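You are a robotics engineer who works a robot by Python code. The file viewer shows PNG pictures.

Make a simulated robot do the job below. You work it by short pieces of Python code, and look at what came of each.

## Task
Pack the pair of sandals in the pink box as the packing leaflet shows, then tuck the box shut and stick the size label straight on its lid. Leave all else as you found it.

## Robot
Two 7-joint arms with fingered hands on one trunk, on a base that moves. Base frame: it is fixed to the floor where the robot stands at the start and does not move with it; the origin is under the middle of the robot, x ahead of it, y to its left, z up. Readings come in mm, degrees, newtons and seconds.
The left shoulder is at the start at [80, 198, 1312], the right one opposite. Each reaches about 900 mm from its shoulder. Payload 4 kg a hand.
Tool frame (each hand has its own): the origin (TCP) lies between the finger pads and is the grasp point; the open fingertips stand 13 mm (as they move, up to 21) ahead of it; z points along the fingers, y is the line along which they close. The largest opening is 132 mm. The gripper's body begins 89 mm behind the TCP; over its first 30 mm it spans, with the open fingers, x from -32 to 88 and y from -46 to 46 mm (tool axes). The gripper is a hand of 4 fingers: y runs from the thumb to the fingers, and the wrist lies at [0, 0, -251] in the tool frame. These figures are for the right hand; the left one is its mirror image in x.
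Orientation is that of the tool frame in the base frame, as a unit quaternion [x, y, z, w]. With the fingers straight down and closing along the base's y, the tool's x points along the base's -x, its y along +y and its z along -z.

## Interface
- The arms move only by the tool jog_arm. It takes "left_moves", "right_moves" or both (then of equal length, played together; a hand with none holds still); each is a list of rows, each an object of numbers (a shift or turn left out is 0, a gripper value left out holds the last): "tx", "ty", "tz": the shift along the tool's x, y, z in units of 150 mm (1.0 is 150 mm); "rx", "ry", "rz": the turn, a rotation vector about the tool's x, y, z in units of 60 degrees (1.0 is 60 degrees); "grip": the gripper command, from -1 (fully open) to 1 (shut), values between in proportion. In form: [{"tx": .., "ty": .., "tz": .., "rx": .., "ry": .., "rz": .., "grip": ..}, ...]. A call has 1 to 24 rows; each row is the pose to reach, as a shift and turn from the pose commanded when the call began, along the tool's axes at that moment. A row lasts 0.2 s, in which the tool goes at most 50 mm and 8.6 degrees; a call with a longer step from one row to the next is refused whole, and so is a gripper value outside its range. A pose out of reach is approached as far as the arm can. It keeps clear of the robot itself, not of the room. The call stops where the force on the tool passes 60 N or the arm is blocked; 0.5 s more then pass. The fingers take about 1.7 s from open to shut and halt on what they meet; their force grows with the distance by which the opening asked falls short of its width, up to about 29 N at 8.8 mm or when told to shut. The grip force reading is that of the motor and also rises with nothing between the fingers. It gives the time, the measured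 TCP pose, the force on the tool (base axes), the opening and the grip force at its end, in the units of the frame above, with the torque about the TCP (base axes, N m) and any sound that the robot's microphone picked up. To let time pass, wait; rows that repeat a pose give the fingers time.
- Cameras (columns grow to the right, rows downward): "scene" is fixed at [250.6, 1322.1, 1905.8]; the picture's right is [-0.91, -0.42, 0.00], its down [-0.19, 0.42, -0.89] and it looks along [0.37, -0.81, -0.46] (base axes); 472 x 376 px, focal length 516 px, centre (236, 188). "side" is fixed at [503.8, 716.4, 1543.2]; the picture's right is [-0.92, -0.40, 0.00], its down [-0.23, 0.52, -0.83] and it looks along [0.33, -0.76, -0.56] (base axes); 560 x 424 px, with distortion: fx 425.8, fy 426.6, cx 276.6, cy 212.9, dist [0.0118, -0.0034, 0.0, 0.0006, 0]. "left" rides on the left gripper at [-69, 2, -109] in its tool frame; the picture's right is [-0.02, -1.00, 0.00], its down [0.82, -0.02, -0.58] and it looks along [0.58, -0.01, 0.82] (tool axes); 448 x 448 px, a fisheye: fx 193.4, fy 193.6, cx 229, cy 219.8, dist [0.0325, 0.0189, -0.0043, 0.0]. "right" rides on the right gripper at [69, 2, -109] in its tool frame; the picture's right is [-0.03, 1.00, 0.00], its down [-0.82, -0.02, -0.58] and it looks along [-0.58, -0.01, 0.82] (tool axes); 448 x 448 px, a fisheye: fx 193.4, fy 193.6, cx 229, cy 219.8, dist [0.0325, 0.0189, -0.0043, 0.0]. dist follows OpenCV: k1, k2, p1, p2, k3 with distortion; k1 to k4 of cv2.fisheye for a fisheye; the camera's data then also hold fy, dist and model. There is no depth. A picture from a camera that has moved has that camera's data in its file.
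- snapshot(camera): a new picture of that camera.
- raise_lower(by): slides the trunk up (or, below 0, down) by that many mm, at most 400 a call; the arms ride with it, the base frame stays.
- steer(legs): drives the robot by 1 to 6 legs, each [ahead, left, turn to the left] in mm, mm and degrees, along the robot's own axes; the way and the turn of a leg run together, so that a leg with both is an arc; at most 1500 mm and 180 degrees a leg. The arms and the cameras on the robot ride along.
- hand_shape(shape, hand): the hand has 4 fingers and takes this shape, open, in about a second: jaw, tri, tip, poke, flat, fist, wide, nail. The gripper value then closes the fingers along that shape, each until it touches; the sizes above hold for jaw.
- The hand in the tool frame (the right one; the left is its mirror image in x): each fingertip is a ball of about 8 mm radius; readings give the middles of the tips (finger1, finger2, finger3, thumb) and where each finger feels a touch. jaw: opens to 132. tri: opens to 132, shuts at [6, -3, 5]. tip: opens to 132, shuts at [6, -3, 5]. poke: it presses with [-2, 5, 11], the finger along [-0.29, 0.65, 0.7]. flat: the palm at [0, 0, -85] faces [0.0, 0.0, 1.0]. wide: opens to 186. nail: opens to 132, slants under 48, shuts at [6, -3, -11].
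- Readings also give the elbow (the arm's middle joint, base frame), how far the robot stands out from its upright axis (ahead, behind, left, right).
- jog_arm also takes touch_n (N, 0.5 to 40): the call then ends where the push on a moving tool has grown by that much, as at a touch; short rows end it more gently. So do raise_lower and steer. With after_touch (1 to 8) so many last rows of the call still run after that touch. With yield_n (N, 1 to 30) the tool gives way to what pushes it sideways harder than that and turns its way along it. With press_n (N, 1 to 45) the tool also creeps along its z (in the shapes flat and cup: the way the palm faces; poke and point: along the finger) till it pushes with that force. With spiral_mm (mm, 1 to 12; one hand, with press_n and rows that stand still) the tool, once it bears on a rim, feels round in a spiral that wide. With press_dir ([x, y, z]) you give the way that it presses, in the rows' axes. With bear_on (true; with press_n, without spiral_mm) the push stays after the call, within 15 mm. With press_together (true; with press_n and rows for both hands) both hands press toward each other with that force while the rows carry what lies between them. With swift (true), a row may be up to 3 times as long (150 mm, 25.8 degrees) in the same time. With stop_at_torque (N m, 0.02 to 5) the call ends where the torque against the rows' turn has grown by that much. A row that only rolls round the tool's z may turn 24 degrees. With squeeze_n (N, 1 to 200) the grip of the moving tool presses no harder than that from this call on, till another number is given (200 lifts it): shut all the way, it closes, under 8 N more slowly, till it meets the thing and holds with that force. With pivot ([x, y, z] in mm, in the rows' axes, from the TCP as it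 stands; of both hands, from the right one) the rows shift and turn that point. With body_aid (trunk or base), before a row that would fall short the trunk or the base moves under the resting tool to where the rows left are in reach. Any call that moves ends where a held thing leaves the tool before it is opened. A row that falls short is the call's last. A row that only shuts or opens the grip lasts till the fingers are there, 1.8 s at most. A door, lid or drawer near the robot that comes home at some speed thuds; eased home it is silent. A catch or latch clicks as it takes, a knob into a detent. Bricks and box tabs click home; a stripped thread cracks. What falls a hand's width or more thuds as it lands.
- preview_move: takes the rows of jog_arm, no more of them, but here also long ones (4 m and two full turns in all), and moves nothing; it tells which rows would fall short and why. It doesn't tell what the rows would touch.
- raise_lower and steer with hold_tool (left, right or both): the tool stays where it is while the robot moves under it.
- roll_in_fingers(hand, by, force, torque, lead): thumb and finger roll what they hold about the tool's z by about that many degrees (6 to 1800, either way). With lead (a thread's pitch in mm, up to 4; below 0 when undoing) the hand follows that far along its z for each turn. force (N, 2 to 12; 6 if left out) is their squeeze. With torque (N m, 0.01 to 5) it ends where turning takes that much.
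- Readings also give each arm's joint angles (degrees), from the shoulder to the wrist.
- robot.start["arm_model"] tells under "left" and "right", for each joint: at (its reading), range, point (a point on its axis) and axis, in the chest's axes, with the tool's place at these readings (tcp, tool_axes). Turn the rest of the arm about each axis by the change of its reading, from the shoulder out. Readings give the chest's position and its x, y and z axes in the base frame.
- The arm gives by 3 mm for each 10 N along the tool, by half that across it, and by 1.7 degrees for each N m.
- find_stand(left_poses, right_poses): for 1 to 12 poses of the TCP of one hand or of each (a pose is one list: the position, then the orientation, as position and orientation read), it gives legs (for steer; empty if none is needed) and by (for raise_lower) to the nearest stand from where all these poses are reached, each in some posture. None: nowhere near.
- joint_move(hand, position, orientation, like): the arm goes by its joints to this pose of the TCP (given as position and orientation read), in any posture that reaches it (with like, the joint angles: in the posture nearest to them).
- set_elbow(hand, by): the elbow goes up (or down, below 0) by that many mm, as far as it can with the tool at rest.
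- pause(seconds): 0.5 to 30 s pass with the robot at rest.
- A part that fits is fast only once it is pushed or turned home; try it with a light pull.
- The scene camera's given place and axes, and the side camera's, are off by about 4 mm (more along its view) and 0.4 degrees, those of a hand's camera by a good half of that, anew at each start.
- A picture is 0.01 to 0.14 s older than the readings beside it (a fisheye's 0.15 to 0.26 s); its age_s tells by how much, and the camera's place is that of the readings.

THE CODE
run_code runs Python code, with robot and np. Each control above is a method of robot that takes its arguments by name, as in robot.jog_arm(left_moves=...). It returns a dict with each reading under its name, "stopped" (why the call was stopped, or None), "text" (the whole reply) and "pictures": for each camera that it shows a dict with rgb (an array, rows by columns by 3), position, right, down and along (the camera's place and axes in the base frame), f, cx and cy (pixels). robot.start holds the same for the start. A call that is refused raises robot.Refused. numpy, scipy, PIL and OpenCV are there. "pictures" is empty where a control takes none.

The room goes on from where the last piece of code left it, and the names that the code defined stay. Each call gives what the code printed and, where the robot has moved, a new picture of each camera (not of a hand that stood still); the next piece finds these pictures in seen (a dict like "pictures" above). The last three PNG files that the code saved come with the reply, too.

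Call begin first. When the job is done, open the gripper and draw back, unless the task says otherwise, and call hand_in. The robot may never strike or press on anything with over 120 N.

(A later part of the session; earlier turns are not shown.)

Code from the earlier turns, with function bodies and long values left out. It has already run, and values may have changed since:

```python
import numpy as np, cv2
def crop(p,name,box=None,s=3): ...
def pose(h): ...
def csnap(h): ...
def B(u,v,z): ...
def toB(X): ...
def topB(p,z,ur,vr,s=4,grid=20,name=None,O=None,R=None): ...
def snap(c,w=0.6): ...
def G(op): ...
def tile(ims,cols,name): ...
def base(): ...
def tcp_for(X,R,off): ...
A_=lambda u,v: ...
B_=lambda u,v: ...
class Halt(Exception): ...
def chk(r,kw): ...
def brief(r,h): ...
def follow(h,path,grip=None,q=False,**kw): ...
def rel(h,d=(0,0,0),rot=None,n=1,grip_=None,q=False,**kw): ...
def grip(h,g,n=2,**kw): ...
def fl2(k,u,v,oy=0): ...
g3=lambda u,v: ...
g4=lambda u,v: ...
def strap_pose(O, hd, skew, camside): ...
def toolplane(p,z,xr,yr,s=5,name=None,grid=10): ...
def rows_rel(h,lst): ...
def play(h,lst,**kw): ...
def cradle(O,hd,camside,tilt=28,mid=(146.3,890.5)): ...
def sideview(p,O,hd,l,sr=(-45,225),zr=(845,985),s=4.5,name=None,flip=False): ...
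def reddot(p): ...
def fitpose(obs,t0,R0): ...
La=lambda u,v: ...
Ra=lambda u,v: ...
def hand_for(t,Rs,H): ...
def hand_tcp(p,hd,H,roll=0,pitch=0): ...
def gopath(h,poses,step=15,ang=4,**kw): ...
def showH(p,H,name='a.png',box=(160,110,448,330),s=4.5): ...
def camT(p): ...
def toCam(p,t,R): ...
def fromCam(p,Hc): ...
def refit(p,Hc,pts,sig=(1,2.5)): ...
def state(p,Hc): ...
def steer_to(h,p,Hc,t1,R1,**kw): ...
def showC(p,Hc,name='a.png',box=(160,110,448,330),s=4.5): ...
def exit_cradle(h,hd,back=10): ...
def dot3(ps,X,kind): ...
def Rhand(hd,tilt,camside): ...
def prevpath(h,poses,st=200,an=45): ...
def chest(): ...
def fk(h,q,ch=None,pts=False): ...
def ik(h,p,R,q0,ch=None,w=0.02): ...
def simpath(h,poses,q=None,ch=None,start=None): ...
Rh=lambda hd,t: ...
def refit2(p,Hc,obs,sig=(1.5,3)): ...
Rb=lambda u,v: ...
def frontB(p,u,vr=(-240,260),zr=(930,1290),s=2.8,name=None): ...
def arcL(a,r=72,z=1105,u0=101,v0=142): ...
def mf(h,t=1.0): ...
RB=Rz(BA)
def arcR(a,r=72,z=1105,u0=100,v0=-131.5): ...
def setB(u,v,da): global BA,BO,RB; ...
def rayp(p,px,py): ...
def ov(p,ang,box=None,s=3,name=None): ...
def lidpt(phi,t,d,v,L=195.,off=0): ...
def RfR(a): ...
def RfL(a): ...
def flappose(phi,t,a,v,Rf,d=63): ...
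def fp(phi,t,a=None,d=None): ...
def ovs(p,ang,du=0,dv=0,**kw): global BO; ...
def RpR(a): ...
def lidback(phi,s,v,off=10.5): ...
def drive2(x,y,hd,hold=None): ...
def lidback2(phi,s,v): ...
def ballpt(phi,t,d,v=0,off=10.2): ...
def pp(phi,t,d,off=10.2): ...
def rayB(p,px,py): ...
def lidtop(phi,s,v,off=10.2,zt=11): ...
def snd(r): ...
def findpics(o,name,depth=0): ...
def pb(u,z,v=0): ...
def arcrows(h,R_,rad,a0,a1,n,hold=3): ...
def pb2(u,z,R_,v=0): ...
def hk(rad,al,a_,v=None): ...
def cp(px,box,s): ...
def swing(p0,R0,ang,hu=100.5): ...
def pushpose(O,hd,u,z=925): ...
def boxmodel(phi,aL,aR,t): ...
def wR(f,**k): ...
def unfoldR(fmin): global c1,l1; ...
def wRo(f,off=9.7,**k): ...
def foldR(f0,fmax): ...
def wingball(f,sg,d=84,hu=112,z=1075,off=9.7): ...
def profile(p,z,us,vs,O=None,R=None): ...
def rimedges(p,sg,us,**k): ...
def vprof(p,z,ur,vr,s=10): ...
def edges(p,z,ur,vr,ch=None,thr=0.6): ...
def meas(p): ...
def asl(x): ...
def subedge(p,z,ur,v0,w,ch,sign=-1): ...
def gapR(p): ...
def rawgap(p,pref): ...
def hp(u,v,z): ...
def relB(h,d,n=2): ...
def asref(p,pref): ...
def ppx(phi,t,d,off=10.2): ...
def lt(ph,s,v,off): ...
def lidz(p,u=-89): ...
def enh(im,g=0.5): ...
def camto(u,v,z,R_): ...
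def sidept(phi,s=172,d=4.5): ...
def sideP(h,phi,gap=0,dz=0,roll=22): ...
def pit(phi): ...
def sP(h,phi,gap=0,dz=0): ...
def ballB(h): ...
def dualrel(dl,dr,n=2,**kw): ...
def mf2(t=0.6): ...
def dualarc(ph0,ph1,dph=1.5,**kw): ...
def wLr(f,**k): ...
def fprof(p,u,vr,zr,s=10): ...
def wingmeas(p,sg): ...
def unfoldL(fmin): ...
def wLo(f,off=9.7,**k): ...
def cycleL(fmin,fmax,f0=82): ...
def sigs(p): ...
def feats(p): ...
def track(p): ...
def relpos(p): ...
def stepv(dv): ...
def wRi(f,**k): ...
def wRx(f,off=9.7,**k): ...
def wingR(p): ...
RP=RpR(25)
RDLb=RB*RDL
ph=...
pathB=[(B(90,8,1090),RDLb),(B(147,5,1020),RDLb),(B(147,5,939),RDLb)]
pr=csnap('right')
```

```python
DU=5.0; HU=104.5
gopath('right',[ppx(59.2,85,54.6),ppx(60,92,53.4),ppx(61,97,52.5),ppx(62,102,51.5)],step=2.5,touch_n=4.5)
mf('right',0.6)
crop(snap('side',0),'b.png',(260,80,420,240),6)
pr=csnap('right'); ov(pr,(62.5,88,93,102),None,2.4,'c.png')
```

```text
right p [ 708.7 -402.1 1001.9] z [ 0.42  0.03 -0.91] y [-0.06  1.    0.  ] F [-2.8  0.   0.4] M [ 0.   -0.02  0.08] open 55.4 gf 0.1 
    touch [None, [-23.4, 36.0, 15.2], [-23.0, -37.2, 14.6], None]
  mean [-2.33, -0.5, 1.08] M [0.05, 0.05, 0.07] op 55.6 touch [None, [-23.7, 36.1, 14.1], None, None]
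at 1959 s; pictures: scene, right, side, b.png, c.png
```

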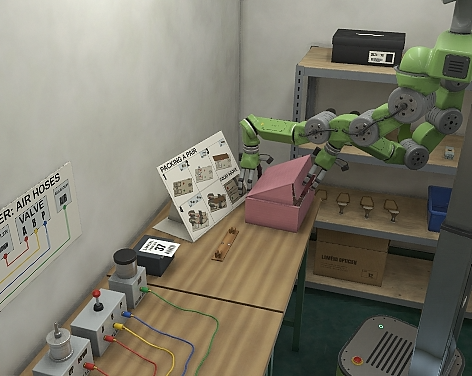

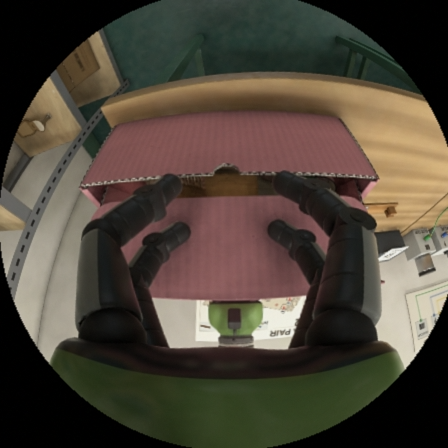

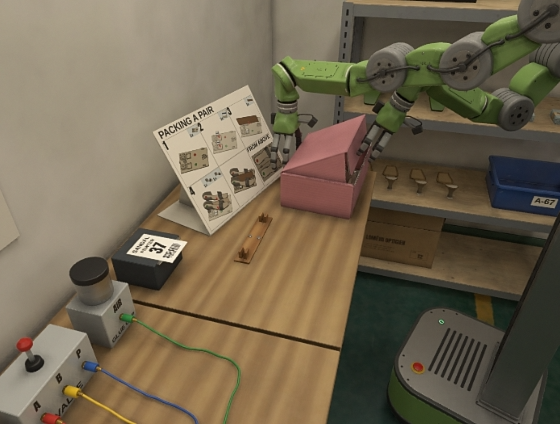

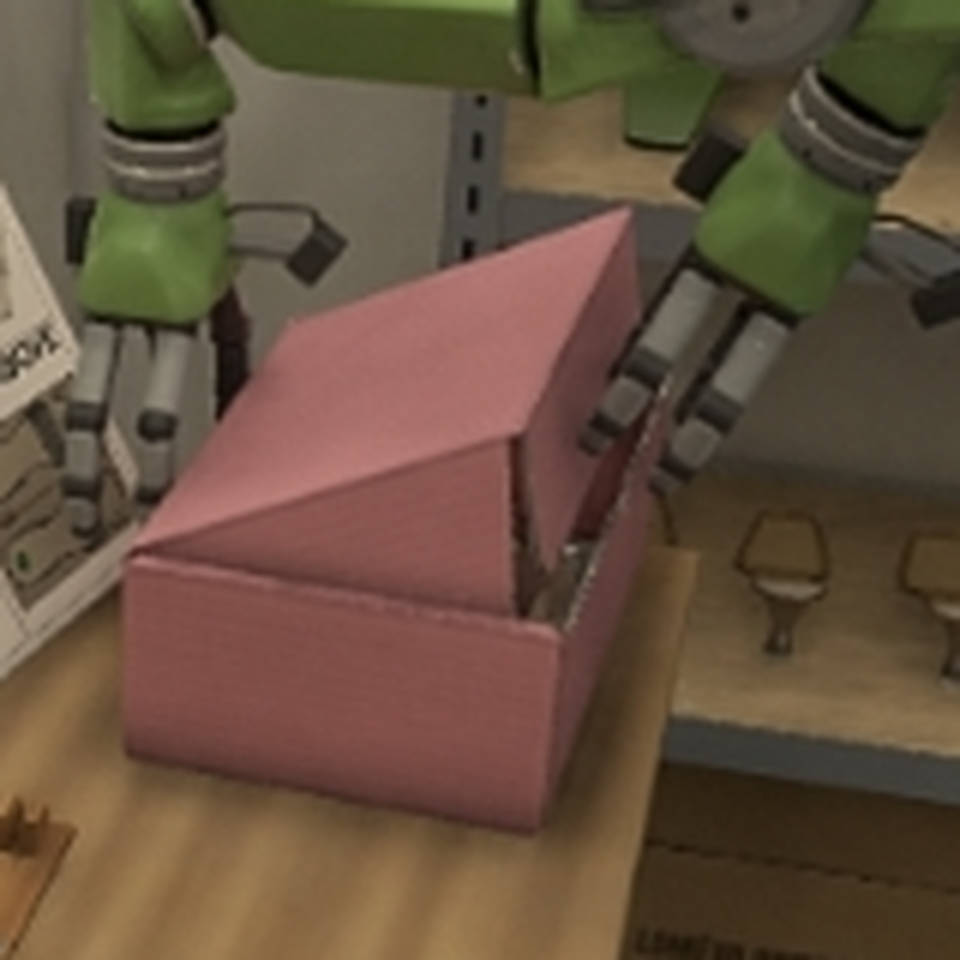

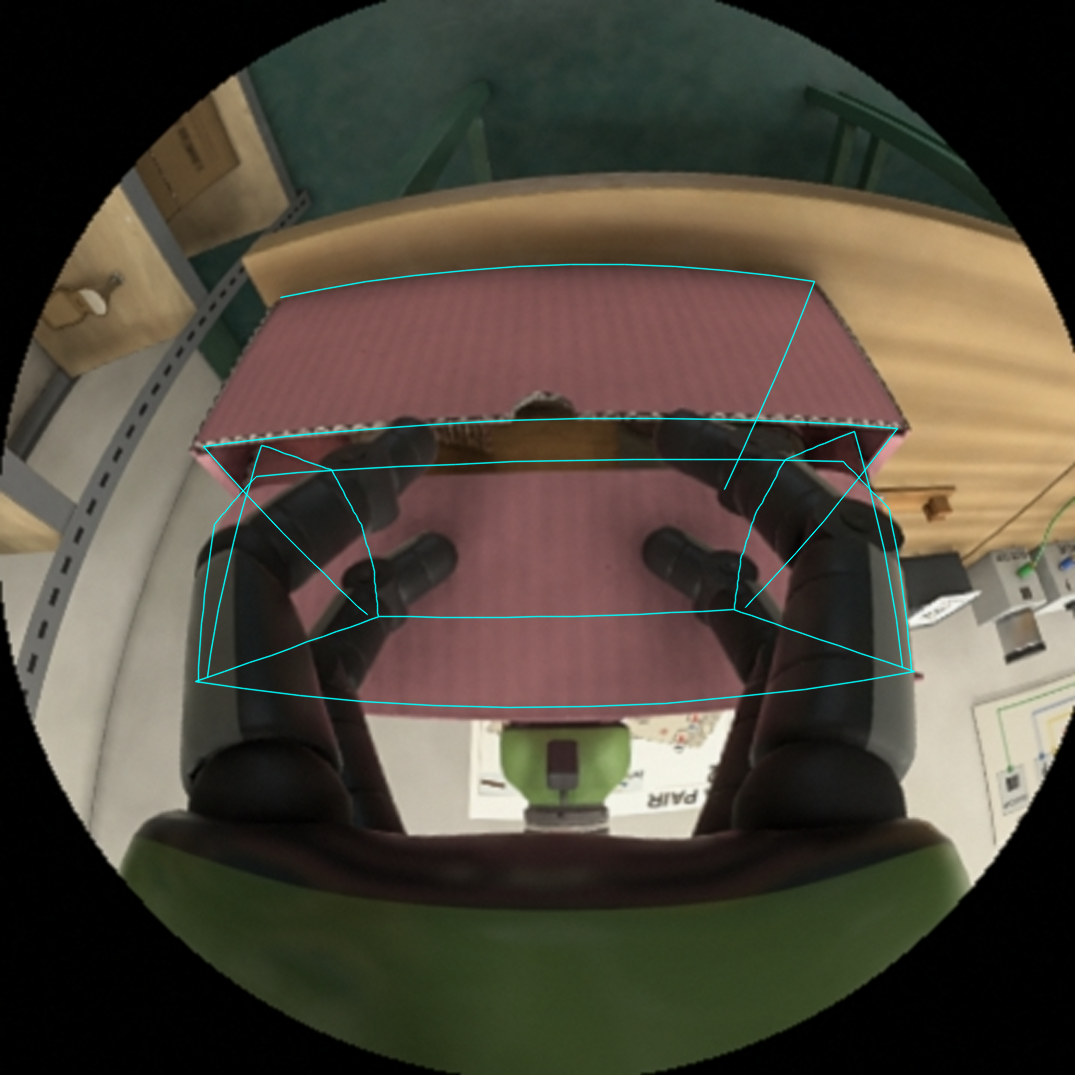

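```python
gopath('right',[ppx(66,102.5,51.5),ppx(69,102,51.5),ppx(71.2,100.5,51.5)],step=2.5,touch_n=4)
mf('right',0.6)
crop(snap('side',0),'b.png',(260,80,420,240),6)
pr=csnap('right'); ov(pr,(71,88,93,100),None,2.4,'c.png')
```

```text
right p [ 703.  -405.1  971.9] z [ 0.42  0.03 -0.91] y [-0.07  1.    0.  ] F [-1.5  0.3  0.8] M [ 0.03  0.03 -0.04] open 55.2 gf 0.0 
    touch [None, [-23.7, 36.2, 13.8], [-22.8, -35.7, 14.4], None]
  mean [-1.53, 0.36, 0.65] M [-0.03, -0.02, -0.06] op 55.7 touch [None, [-23.2, 37.5, 14.0], [-23.2, -35.7, 15.4], None]
at 1963 s; pictures: scene, right, side, b.png, c.png
```

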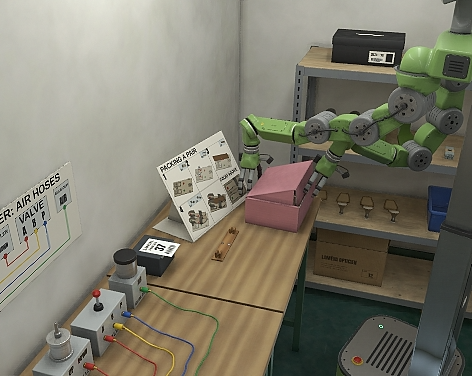

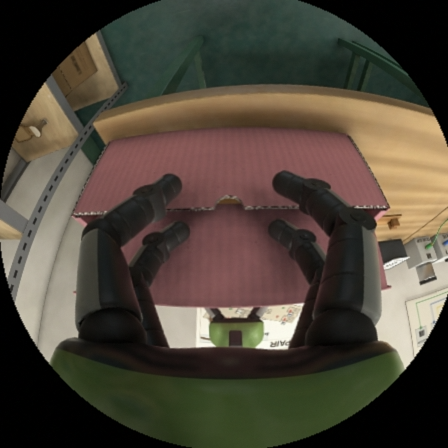

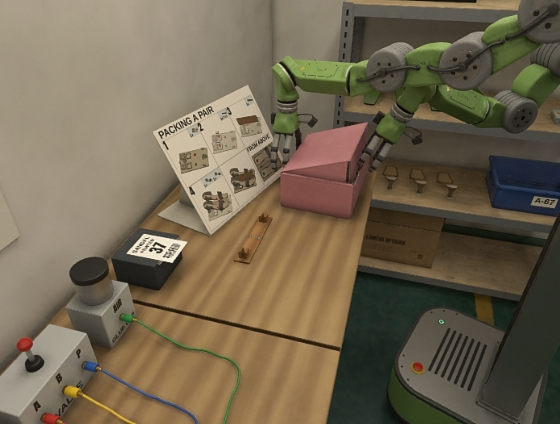

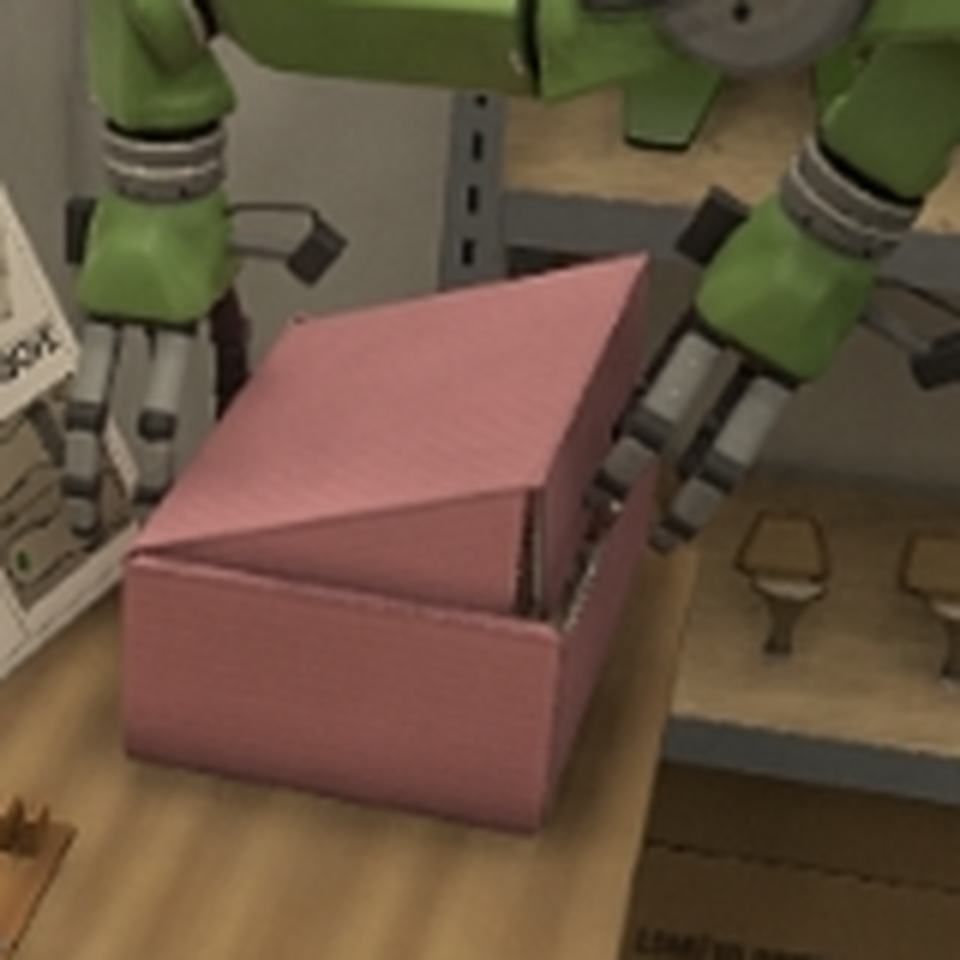

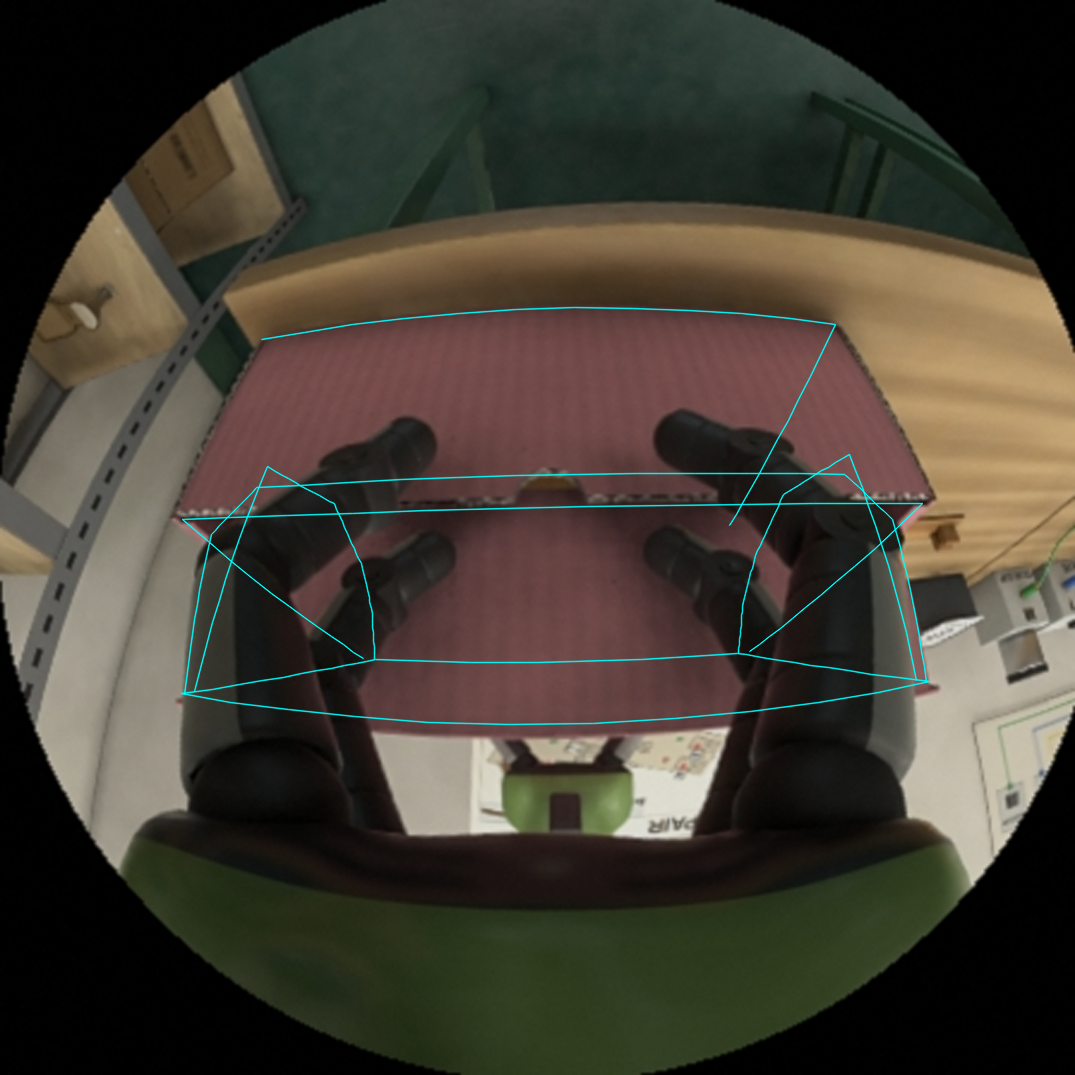

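```python
gopath('left',[(B(141,6,942),RDLb),(B(141,10,1015),RDLb)],step=8)
gopath('left',[(B(90,20,1037),RDLb),lt(70,100,20,22)],step=10,grip=G(70))
gopath('left',[lt(70,100,20,8.5)],step=2.5,touch_n=2.5)
for k in range(8):
    relB('left',[0,0,-1.0]); r=mf('left',0.5)
    if r.get('left_touch'): break
print(toB(pose('left')[0]), toB(lt(70,100,20,4.5)[0]))
relB('left',[-0.3,0,-1.0])
p0=pose('right')[0]
gopath('right',[(p0+RB.apply([-6,0,1.5]),RP),(p0+RB.apply([-16,0,5]),RP)],step=2)
gopath('right',[(p0+RB.apply([-55,0,25]),RP)],step=8)
mf('left',0.6)
crop(snap('side',0),'b.png',(260,80,420,240),6)
```

```text
left p [ 959.7 -375.9 1014.6] z [ 0.01 -0.   -1.  ] y [ 0.07 -1.    0.  ] F [0.5 0.7 0.9] M [ 0.   -0.01 -0.02] open 110.5 gf 0.1 
left p [ 852.8 -373.4 1027. ] z [-0.  0. -1.] y [ 0.06 -1.   -0.  ] F [-0.3  0.   0.7] M [-0.01  0.   -0.04] open 69.9 gf 0.1 
left p [ 851.4 -373.5 1014.4] z [-0. -0. -1.] y [ 0.07 -1.   -0.  ] F [-0.4  0.5  1. ] M [-0.02  0.01  0.02] open 69.9 gf 0.0 
  mean [0.16, 0.13, 0.16] M [0.01, 0.0, 0.01] op 69.9 touch None
  mean [-0.15, -0.03, 0.01] M [-0.01, 0.01, 0.02] op 69.9 touch None
  mean [0.43, 0.28, 0.51] M [0.0, -0.03, 0.0] op 69.9 touch None
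  mean [0.14, -0.12, -0.16] M [0.01, 0.02, 0.04] op 69.9 touch None
  mean [0.08, -0.09, 0.0] M [0.04, -0.01, -0.04] op 69.9 touch None
  mean [0.58, 0.16, 0.91] M [-0.08, 0.04, 0.01] op 69.9 touch [[-23.3, 45.3, 14.6], None, None, None]
[  32.76   19.89 1007.8 ] [  30.07   20.   1010.43]
right p [ 688.8 -405.5  976.7] z [ 0.42  0.03 -0.9 ] y [-0.07  1.   -0.  ] F [-0.2 -0.1  0.1] M [ 0.    0.04 -0.01] open 55.6 gf 0.1 
right p [ 647.3 -409.7  997.4] z [ 0.43  0.03 -0.9 ] y [-0.07  1.   -0.  ] F [-0.3  0.2 -0.6] M [-0.01 -0.03 -0.02] open 55.6 gf 0.0 
  mean [0.17, 0.49, 1.3] M [-0.08, 0.0, -0.01] op 69.7 touch [[-22.6, 44.3, 13.1], None, None, None]
at 1985 s; pictures: scene, right, left, side, b.png
```

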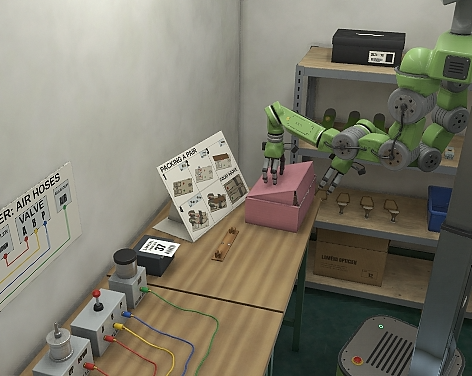

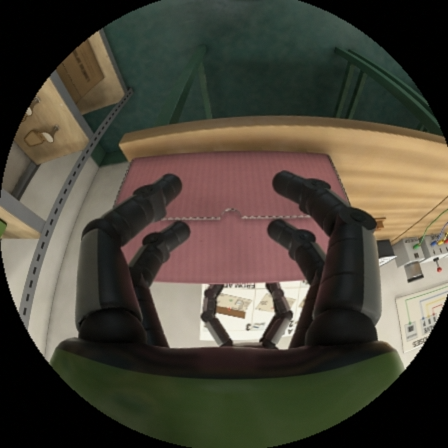

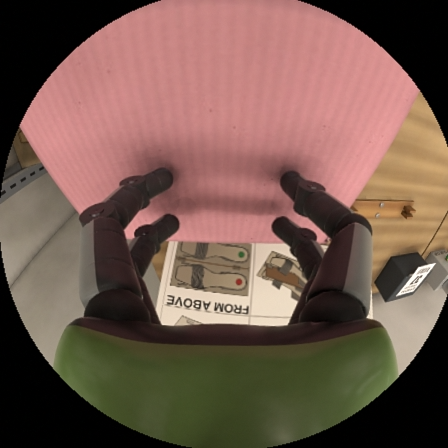

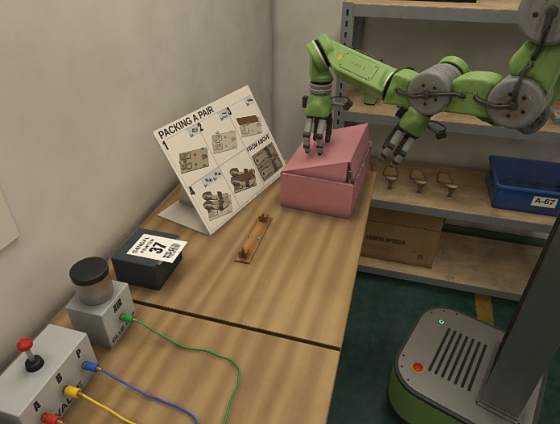

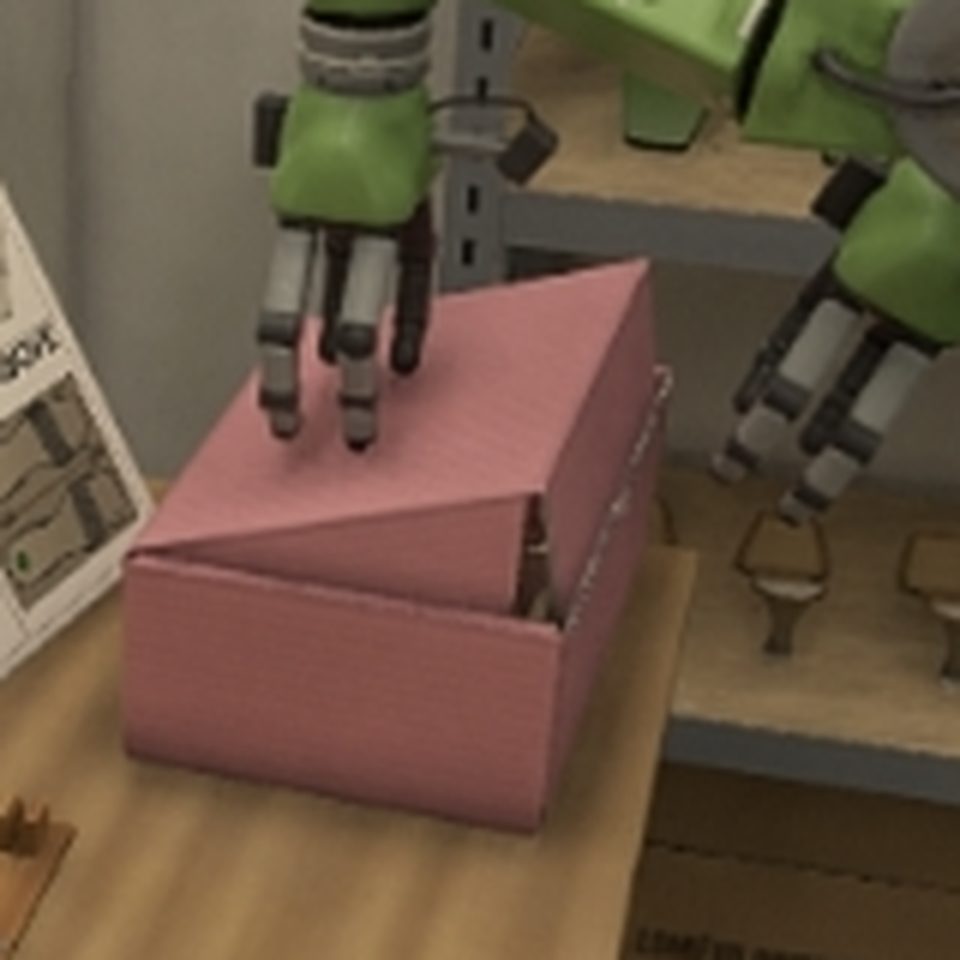

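```python
r=gopath('left',[lt(ph,97,20,4.0) for ph in (73,76,79,81)],step=2,touch_n=4); snd(r)
mf('left',0.6); print(toB(pose('left')[0]))
r=gopath('left',[lt(ph,97,20,4.5) for ph in (83,85,86.5,88)],step=1.2,touch_n=3.5); snd(r)
mf('left',0.6); print(toB(pose('left')[0]))
crop(snap('side',0),'b.png',(260,80,420,240),6)
pr=csnap('right'); crop(pr,'c.png',None,2.4)
```

```text
left p [ 846.6 -375.   993.2] z [ 0.  0. -1.] y [ 0.07 -1.    0.  ] F [-0.7  0.5  2.1] M [-0.09  0.04 -0.01] open 69.6 gf 0.0 
    touch [[-23.1, 44.2, 14.2], None, None, None]
  mean [-0.44, 0.05, 2.29] M [-0.12, 0.07, -0.02] op 69.6 touch [[-23.4, 44.1, 14.4], None, None, None]
[ 27.67  18.84 993.2 ]
left p [ 844.8 -374.2  987.5] z [ 0. -0. -1.] y [ 0.07 -1.    0.  ] F [0.5 1.2 3.1] M [-0.15  0.04  0.06] open 69.6 gf 0.1 STOP: stopped in row 8 (left hand): the force on the tool changed by as much as was asked; the commanded pose now li
    touch [[-22.9, 44.1, 14.3], None, None, None]
  mean [0.41, -0.69, 2.52] M [-0.12, 0.02, 0.04] op 69.6 touch [[-23.4, 44.7, 13.7], None, None, None]
[ 25.93  19.76 987.5 ]
at 1991 s; pictures: scene, left, side, b.png, c.png
```

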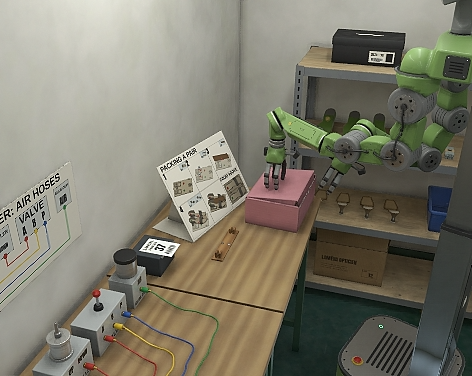

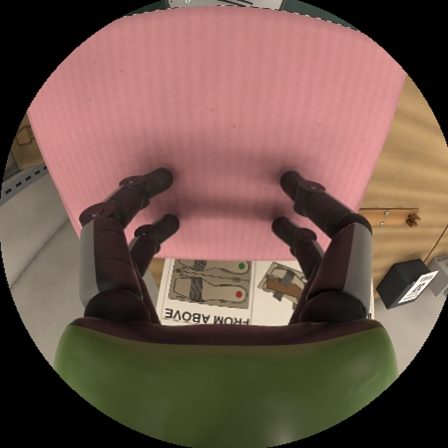

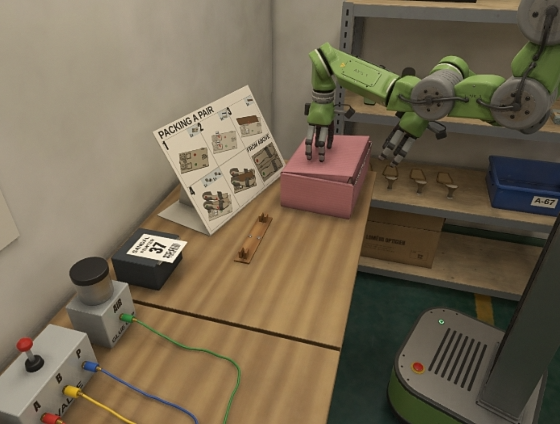

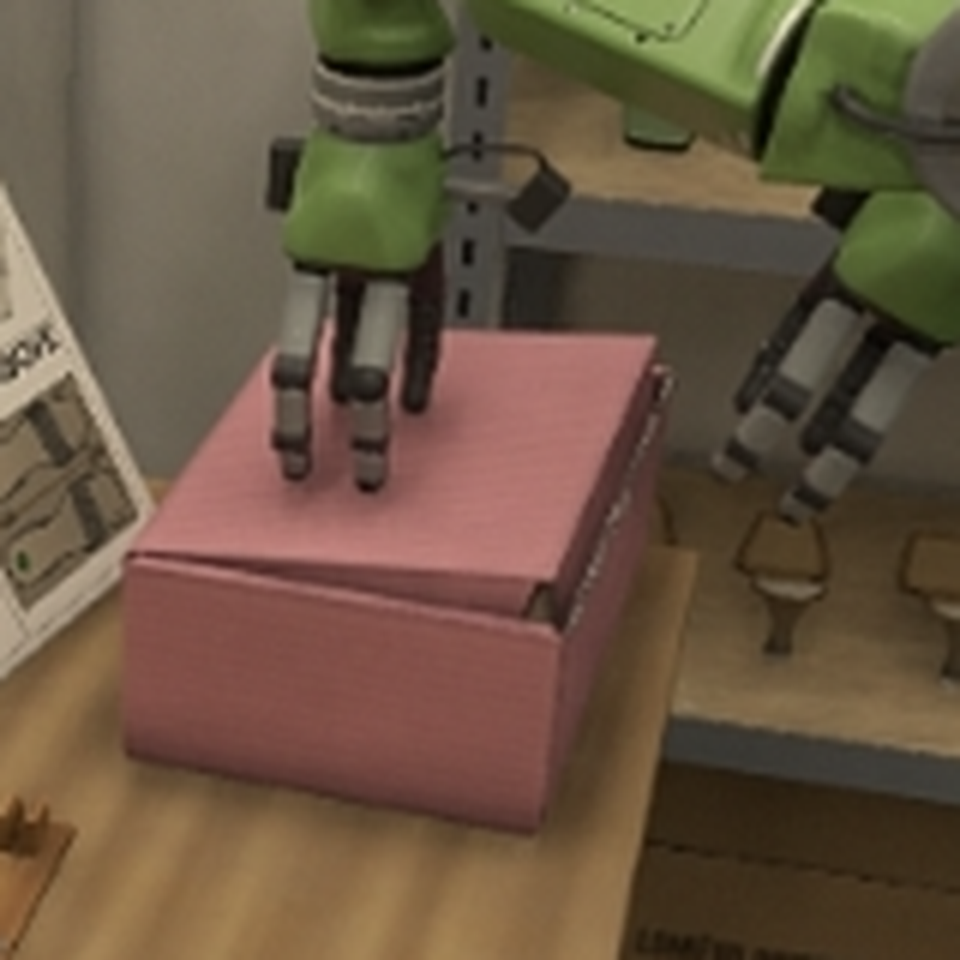

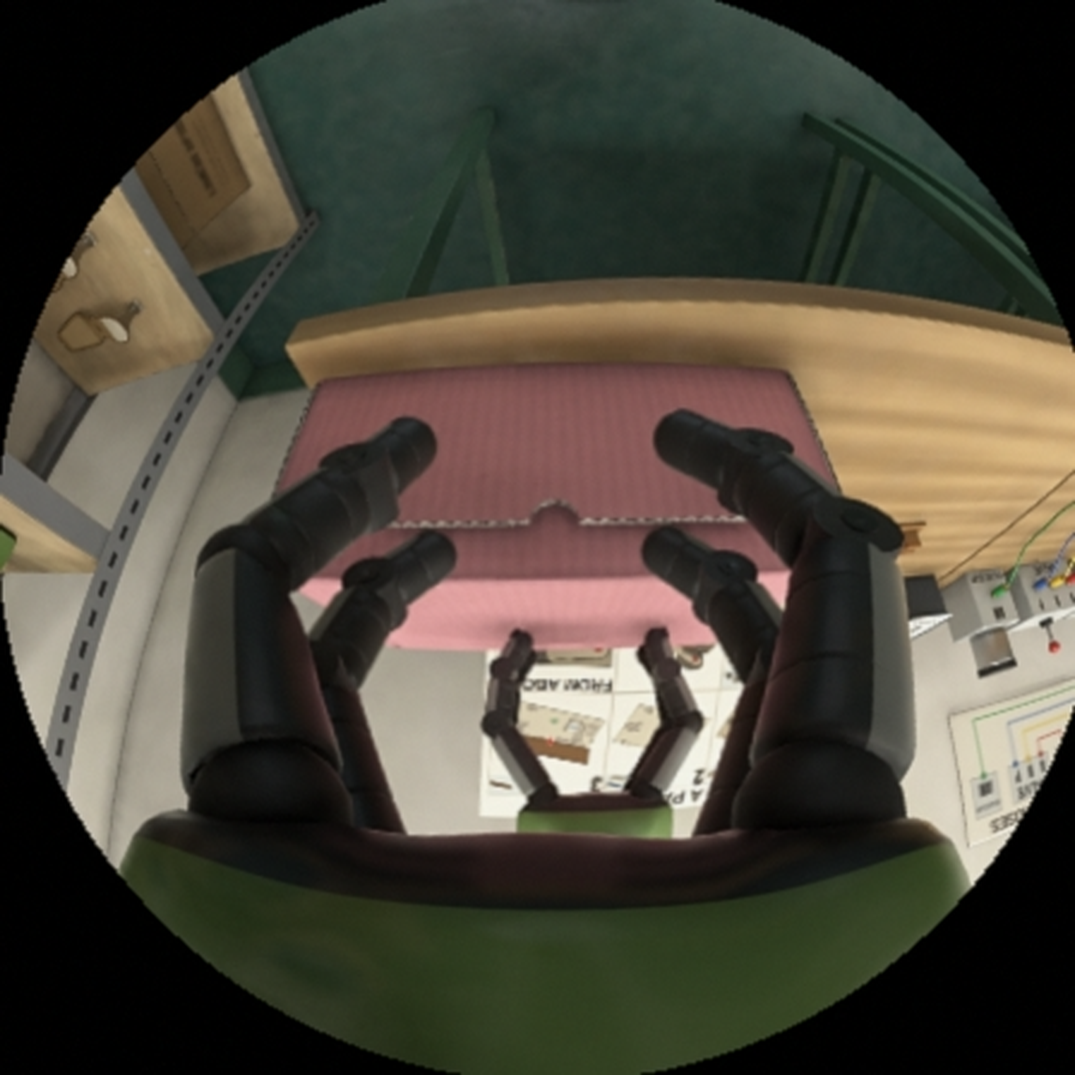

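```python
pref=pr
print(lidz(pr))
for k in range(6):
    r=relB('left',[0,0,-0.9]); snd(r)
    r=mf('left',0.5); F=r['left_mean force'][2]
    p=csnap('right'); lz=lidz(p); print('   z',toB(pose('left')[0]).round(1),'lid',lz)
    if F>7.5 or lz<lidz(pr)-3: break
```

```text
980.45
  mean [0.86, -0.72, 3.57] M [-0.16, 0.08, 0.02] op 69.6 touch [[-22.5, 45.4, 14.0], None, None, None]
   z [ 26.1  19.6 986.1] lid 980.45
  mean [0.02, -1.02, 5.17] M [-0.25, 0.11, 0.03] op 69.3 touch [[-22.7, 44.5, 14.1], None, None, None]
   z [ 26.9  18.9 986.9] lid 980.45
  mean [0.05, -0.6, 6.12] M [-0.23, 0.11, 0.0] op 69.9 touch [[-22.7, 43.8, 13.8], None, None, None]
   z [ 26.9  19.1 987.1] lid 980.35
  mean [-0.13, -0.87, 7.85] M [-0.34, 0.16, 0.03] op 69.9 touch [[-22.5, 45.6, 13.8], None, None, None]
   z [ 27.   19.1 986.9] lid 980.35
at 1999 s; pictures: scene, side
```

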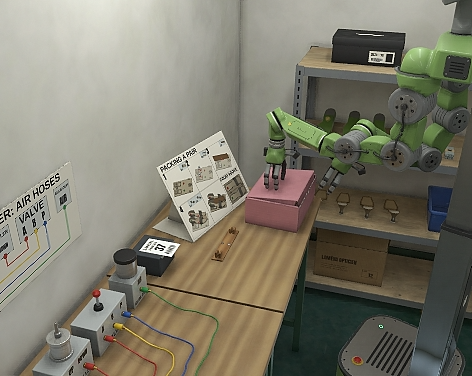

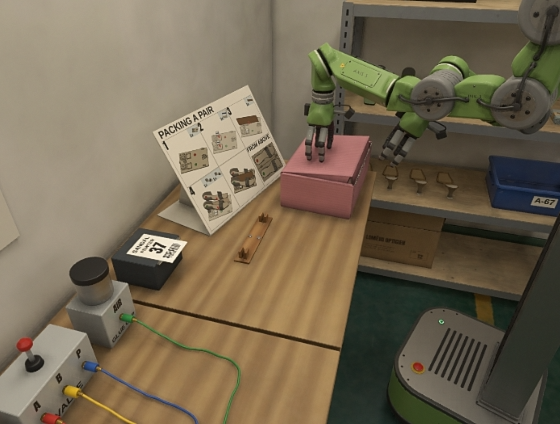

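```python
relB('left',[0,0,6],4); relB('left',[0,0,6],4)
gopath('left',[(B(26,20,1060),RDLb),(B(40,400,1110),RDLb)],step=25)
gopath('right',[(B(-140,-60,1040),RpR(30)),camto(-168,-130,1060,RpR(45))],step=15,ang=5,grip=G(100))
SR2=[]
for v in (-130,-133,-136,-139):
    gopath('right',[camto(-168,v-2,1046,RpR(45))],step=3,q=True)
    p=csnap('right'); SR2.append(p); print(toB(p['position']).round(1))
ims=[enh(frontB(p,-7,(-148,-116),(835,905),10),0.6) for p in SR2]
tile(ims,4,'a.png')
```

```text
left p [ 833.7    6.4 1110.3] z [ 0. -0. -1.] y [ 0.06 -1.    0.  ] F [-1.3 -0.6  0.3] M [0.   0.01 0.  ] open 69.5 gf 0.1 
right p [ 787.8 -530.4 1032.3] z [ 0.7   0.05 -0.71] y [-0.07  1.    0.  ] F [-0.2  0.1  0.6] M [ 0.    0.01 -0.01] open 98.7 gf 0.0 
[-163.1 -129.3 1042.8]
[-162.7 -135.6 1043.6]
[-163.5 -137.2 1042.6]
[-163.4 -139.  1044.1]
at 2015 s; pictures: scene, right, left, side, a.png
```

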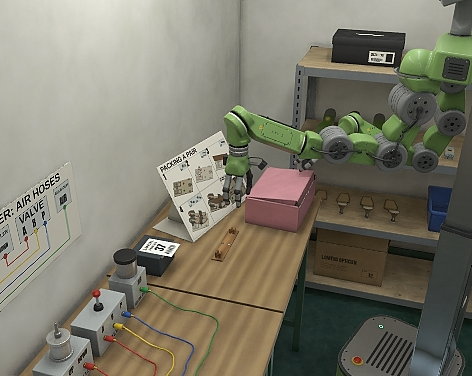

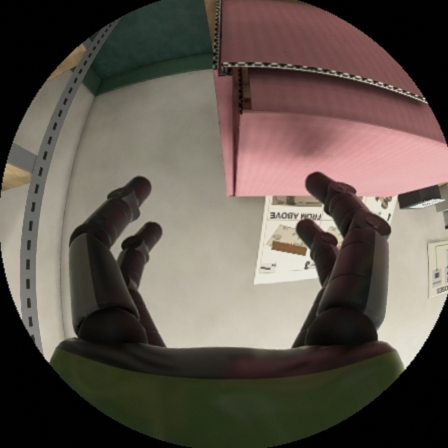

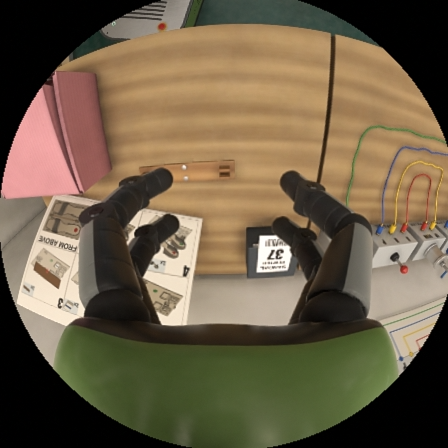

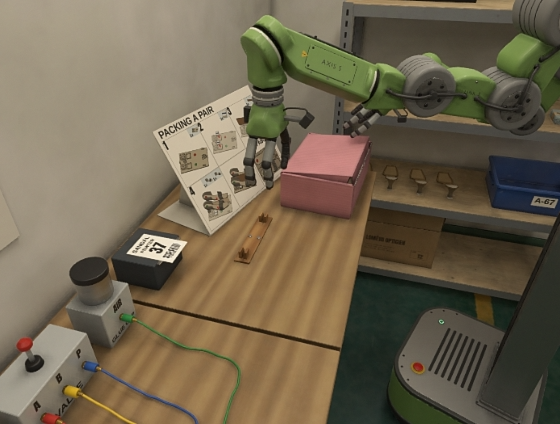

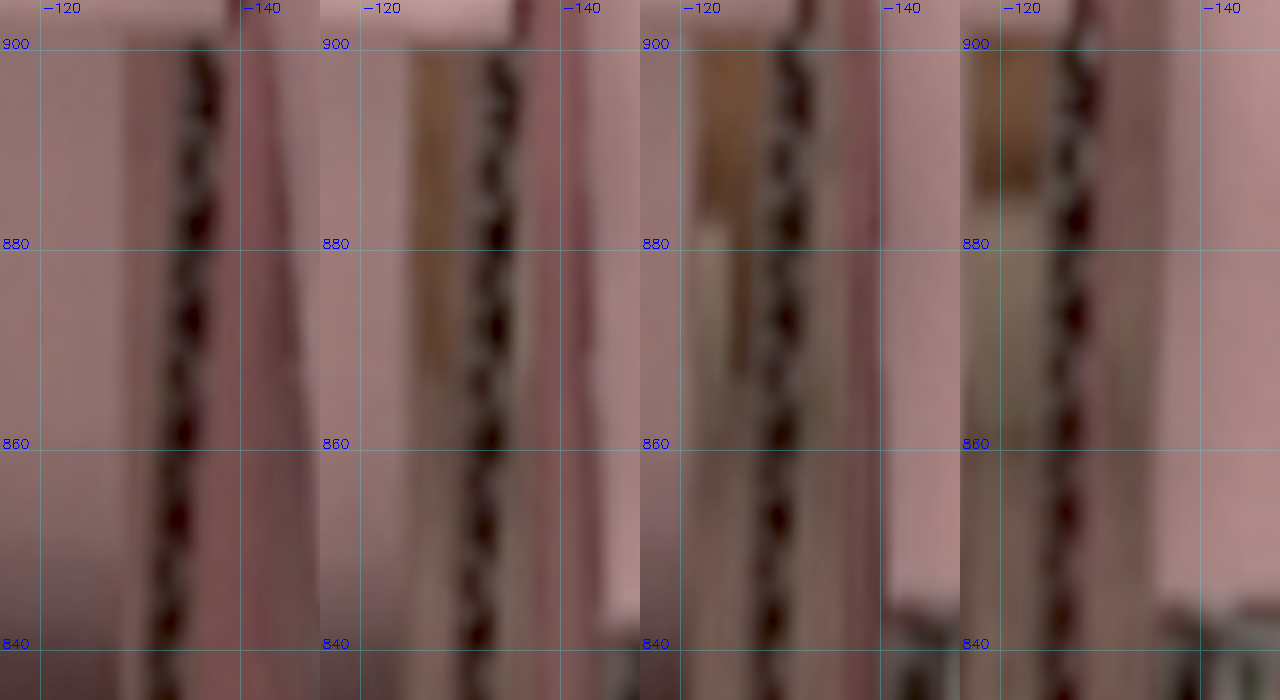

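```python
gopath('right',[camto(-168,-130,1058,RpR(45)),camto(-168,126,1058,RpR(45))],step=20)
SL2=[]
for v in (131,134,137,140):
    gopath('right',[camto(-168,v-2,1046,RpR(45))],step=3,q=True)
    p=csnap('right'); SL2.append(p); print(toB(p['position']).round(1))
tile([enh(frontB(p,-7,(116,148),(835,905),10),0.5) for p in SL2],4,'a.png')
gopath('right',[camto(-150,133,1110,RpR(20)),camto(-100,133,1118,RpR(3))],step=12,ang=5)
pL1=csnap('right'); print(toB(pL1['position']).round(1))
gopath('right',[camto(-100,-137,1118,RpR(3))],step=20)
pR1=csnap('right'); print(toB(pR1['position']).round(1))
tile([enh(topB(pL1,857,(-120,-70),(110,160),12,10),0.5),enh(topB(pR1,857,(-120,-70),(-160,-110),12,10),0.5)],2,'b.png')
```

```text
right p [ 770.2 -275.3 1029.8] z [ 0.71  0.05 -0.7 ] y [-0.07  1.   -0.  ] F [ 0.2 -0.2 -0.9] M [0.01 0.03 0.02] open 98.7 gf 0.0 
[-162.5  132.3 1042.9]
[-164.3  133.2 1043.6]
[-161.2  138.6 1043.4]
[-165.9  139.7 1042.3]
right p [ 785.3 -266.9 1012.6] z [ 0.05  0.   -1.  ] y [-0.08  1.    0.  ] F [0.4 0.  0.1] M [ 0.01 -0.03 -0.01] open 98.7 gf 0.0 
[ -98.3  133.7 1111.9]
right p [ 803.7 -538.1 1011.3] z [ 0.05  0.01 -1.  ] y [-0.07  1.    0.  ] F [ 0.6  0.3 -0.3] M [0.01 0.02 0.02] open 98.7 gf 0.0 
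[ -99.9 -137.9 1112.7]
at 2031 s; pictures: scene, right, side, a.png, b.png
```

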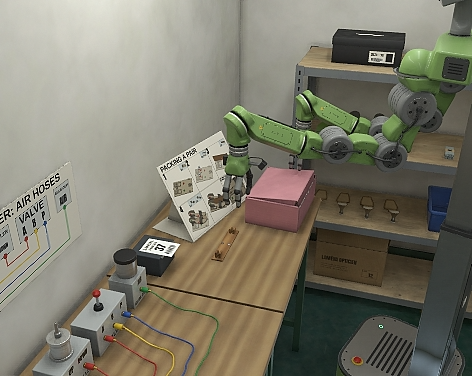

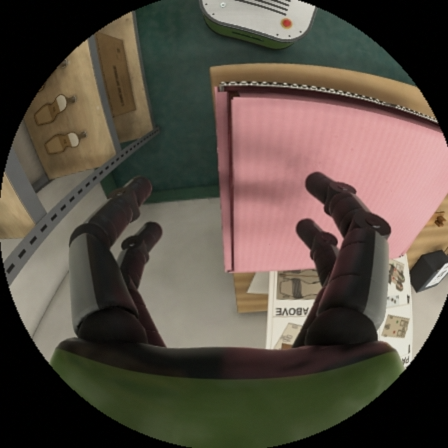

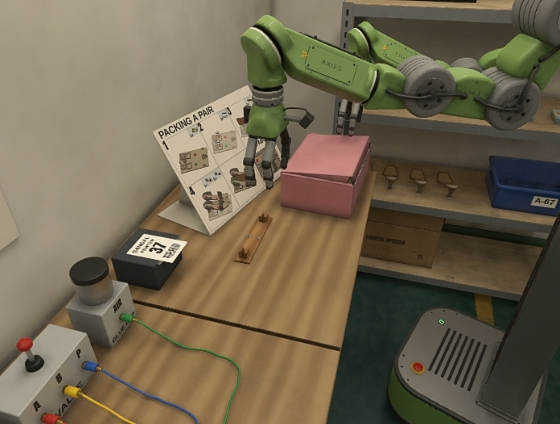

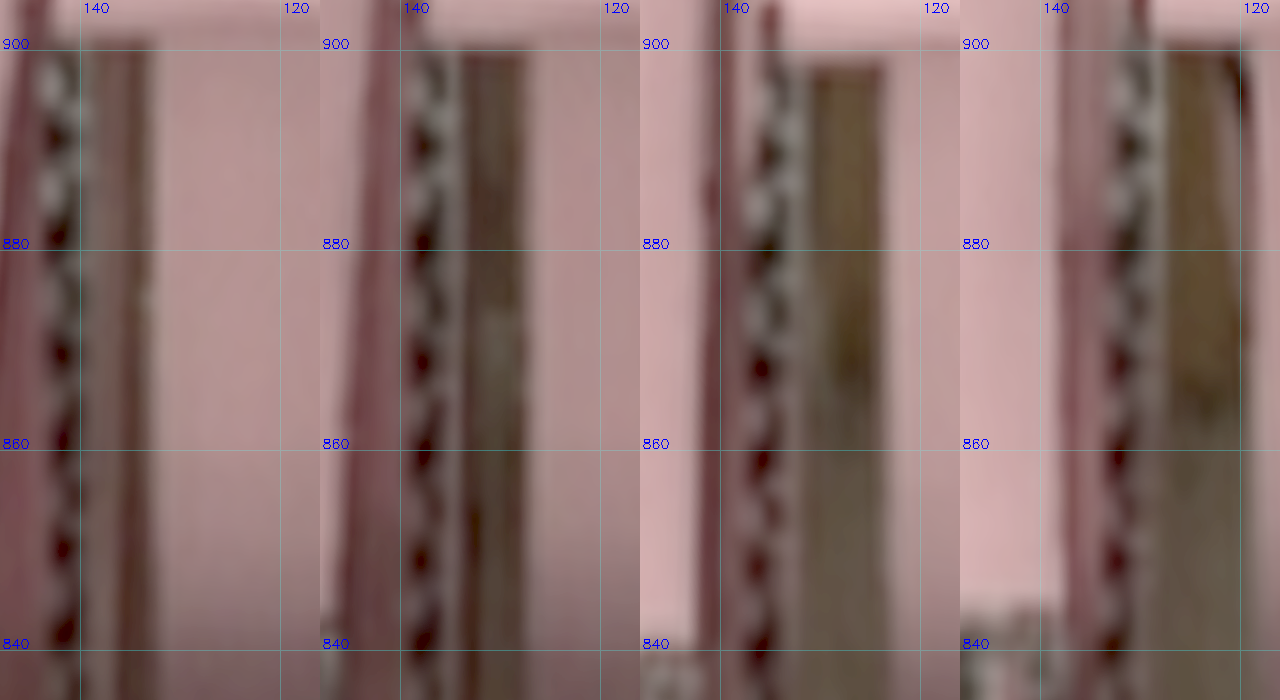

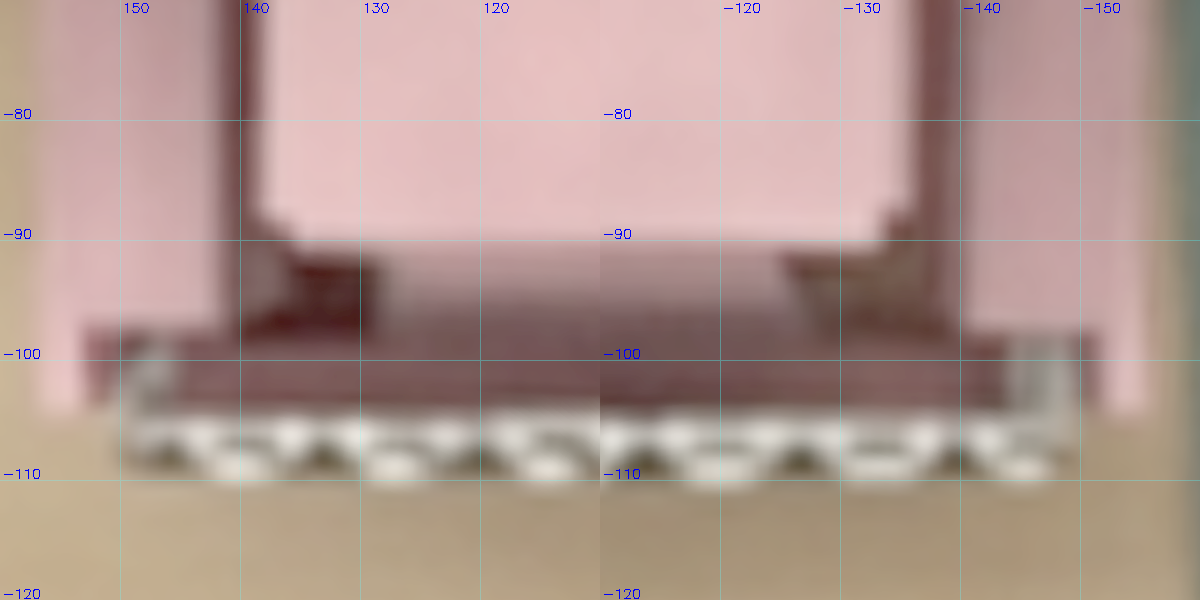

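```python
gopath('right',[(B(-40,-170,1060),RpR(10))],step=20,ang=5,grip=G(20))
drive2(232,-420,2)
gopath('left',[sP('left',84,130,110),sP('left',84,28,50)],step=25,ang=6,grip=G(20))
gopath('right',[sP('right',84,25,75),sP('right',84,25,50)],step=25,ang=6,grip=G(20))
def sh(P,du): return (P[0]+RB.apply([du,0,0]),P[1])
gopath('left',[sh(sP('left',84,22,0),-5),sh(sP('left',84,22,-27),-5)],step=6,touch_n=2.5)
gopath('right',[sh(sP('right',84,9,12),-7)],step=8); gopath('right',[sh(sP('right',84,9,-0.8),-7)],step=3,touch_n=2.5)
mf2()
crop(csnap('right'),'b.png',None,2)
```

```text
right p [ 792.2 -566.7 1060.2] z [ 0.17  0.01 -0.98] y [-0.06  1.    0.  ] F [ 0.6 -0.6 -0.5] M [-0.02 -0.01 -0.02] open 53.4 gf 0.1 
drive None [ 228.4 -417.1    1.9] [ 232.9 -413.9 1410.9]
left p [ 756.9 -208.  1021.5] z [ 0.02 -0.28 -0.96] y [-0.99 -0.17  0.03] F [ 1.1  1.1 -0.7] M [0.01 0.   0.04] open 20.8 gf 0.1 
right p [ 783.3 -587.9 1022.2] z [-0.02  0.29 -0.96] y [-1.    0.03  0.03] F [-0.2 -0.3  0.6] M [-0.02  0.   -0.01] open 19.4 gf 0.0 
left p [ 751.5 -212.7  944. ] z [ 0.02 -0.3  -0.96] y [-0.99 -0.17  0.03] F [ 0.2  0.2 -0.7] M [-0.01 -0.01  0.03] open 20.8 gf 0.0 
right p [ 774.1 -573.9  981.2] z [-0.02  0.29 -0.96] y [-1.    0.03  0.03] F [ 0.6  1.  -0.4] M [ 0.02 -0.01  0.02] open 19.4 gf 0.1 
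right p [ 776.4 -572.   972.1] z [-0.02  0.3  -0.95] y [-1.    0.04  0.03] F [ 0.2  0.3 -0.2] M [ 0.05  0.01 -0.01] open 19.4 gf 0.0 
   left F [ 0.5 -0.  -0. ] ball [-71.8 167.  944.7] None
   right F [-0.3  0.1  0.1] ball [ -72.2 -152.1  973.4] None
at 2052 s; pictures: scene, right, left, side, b.png
```

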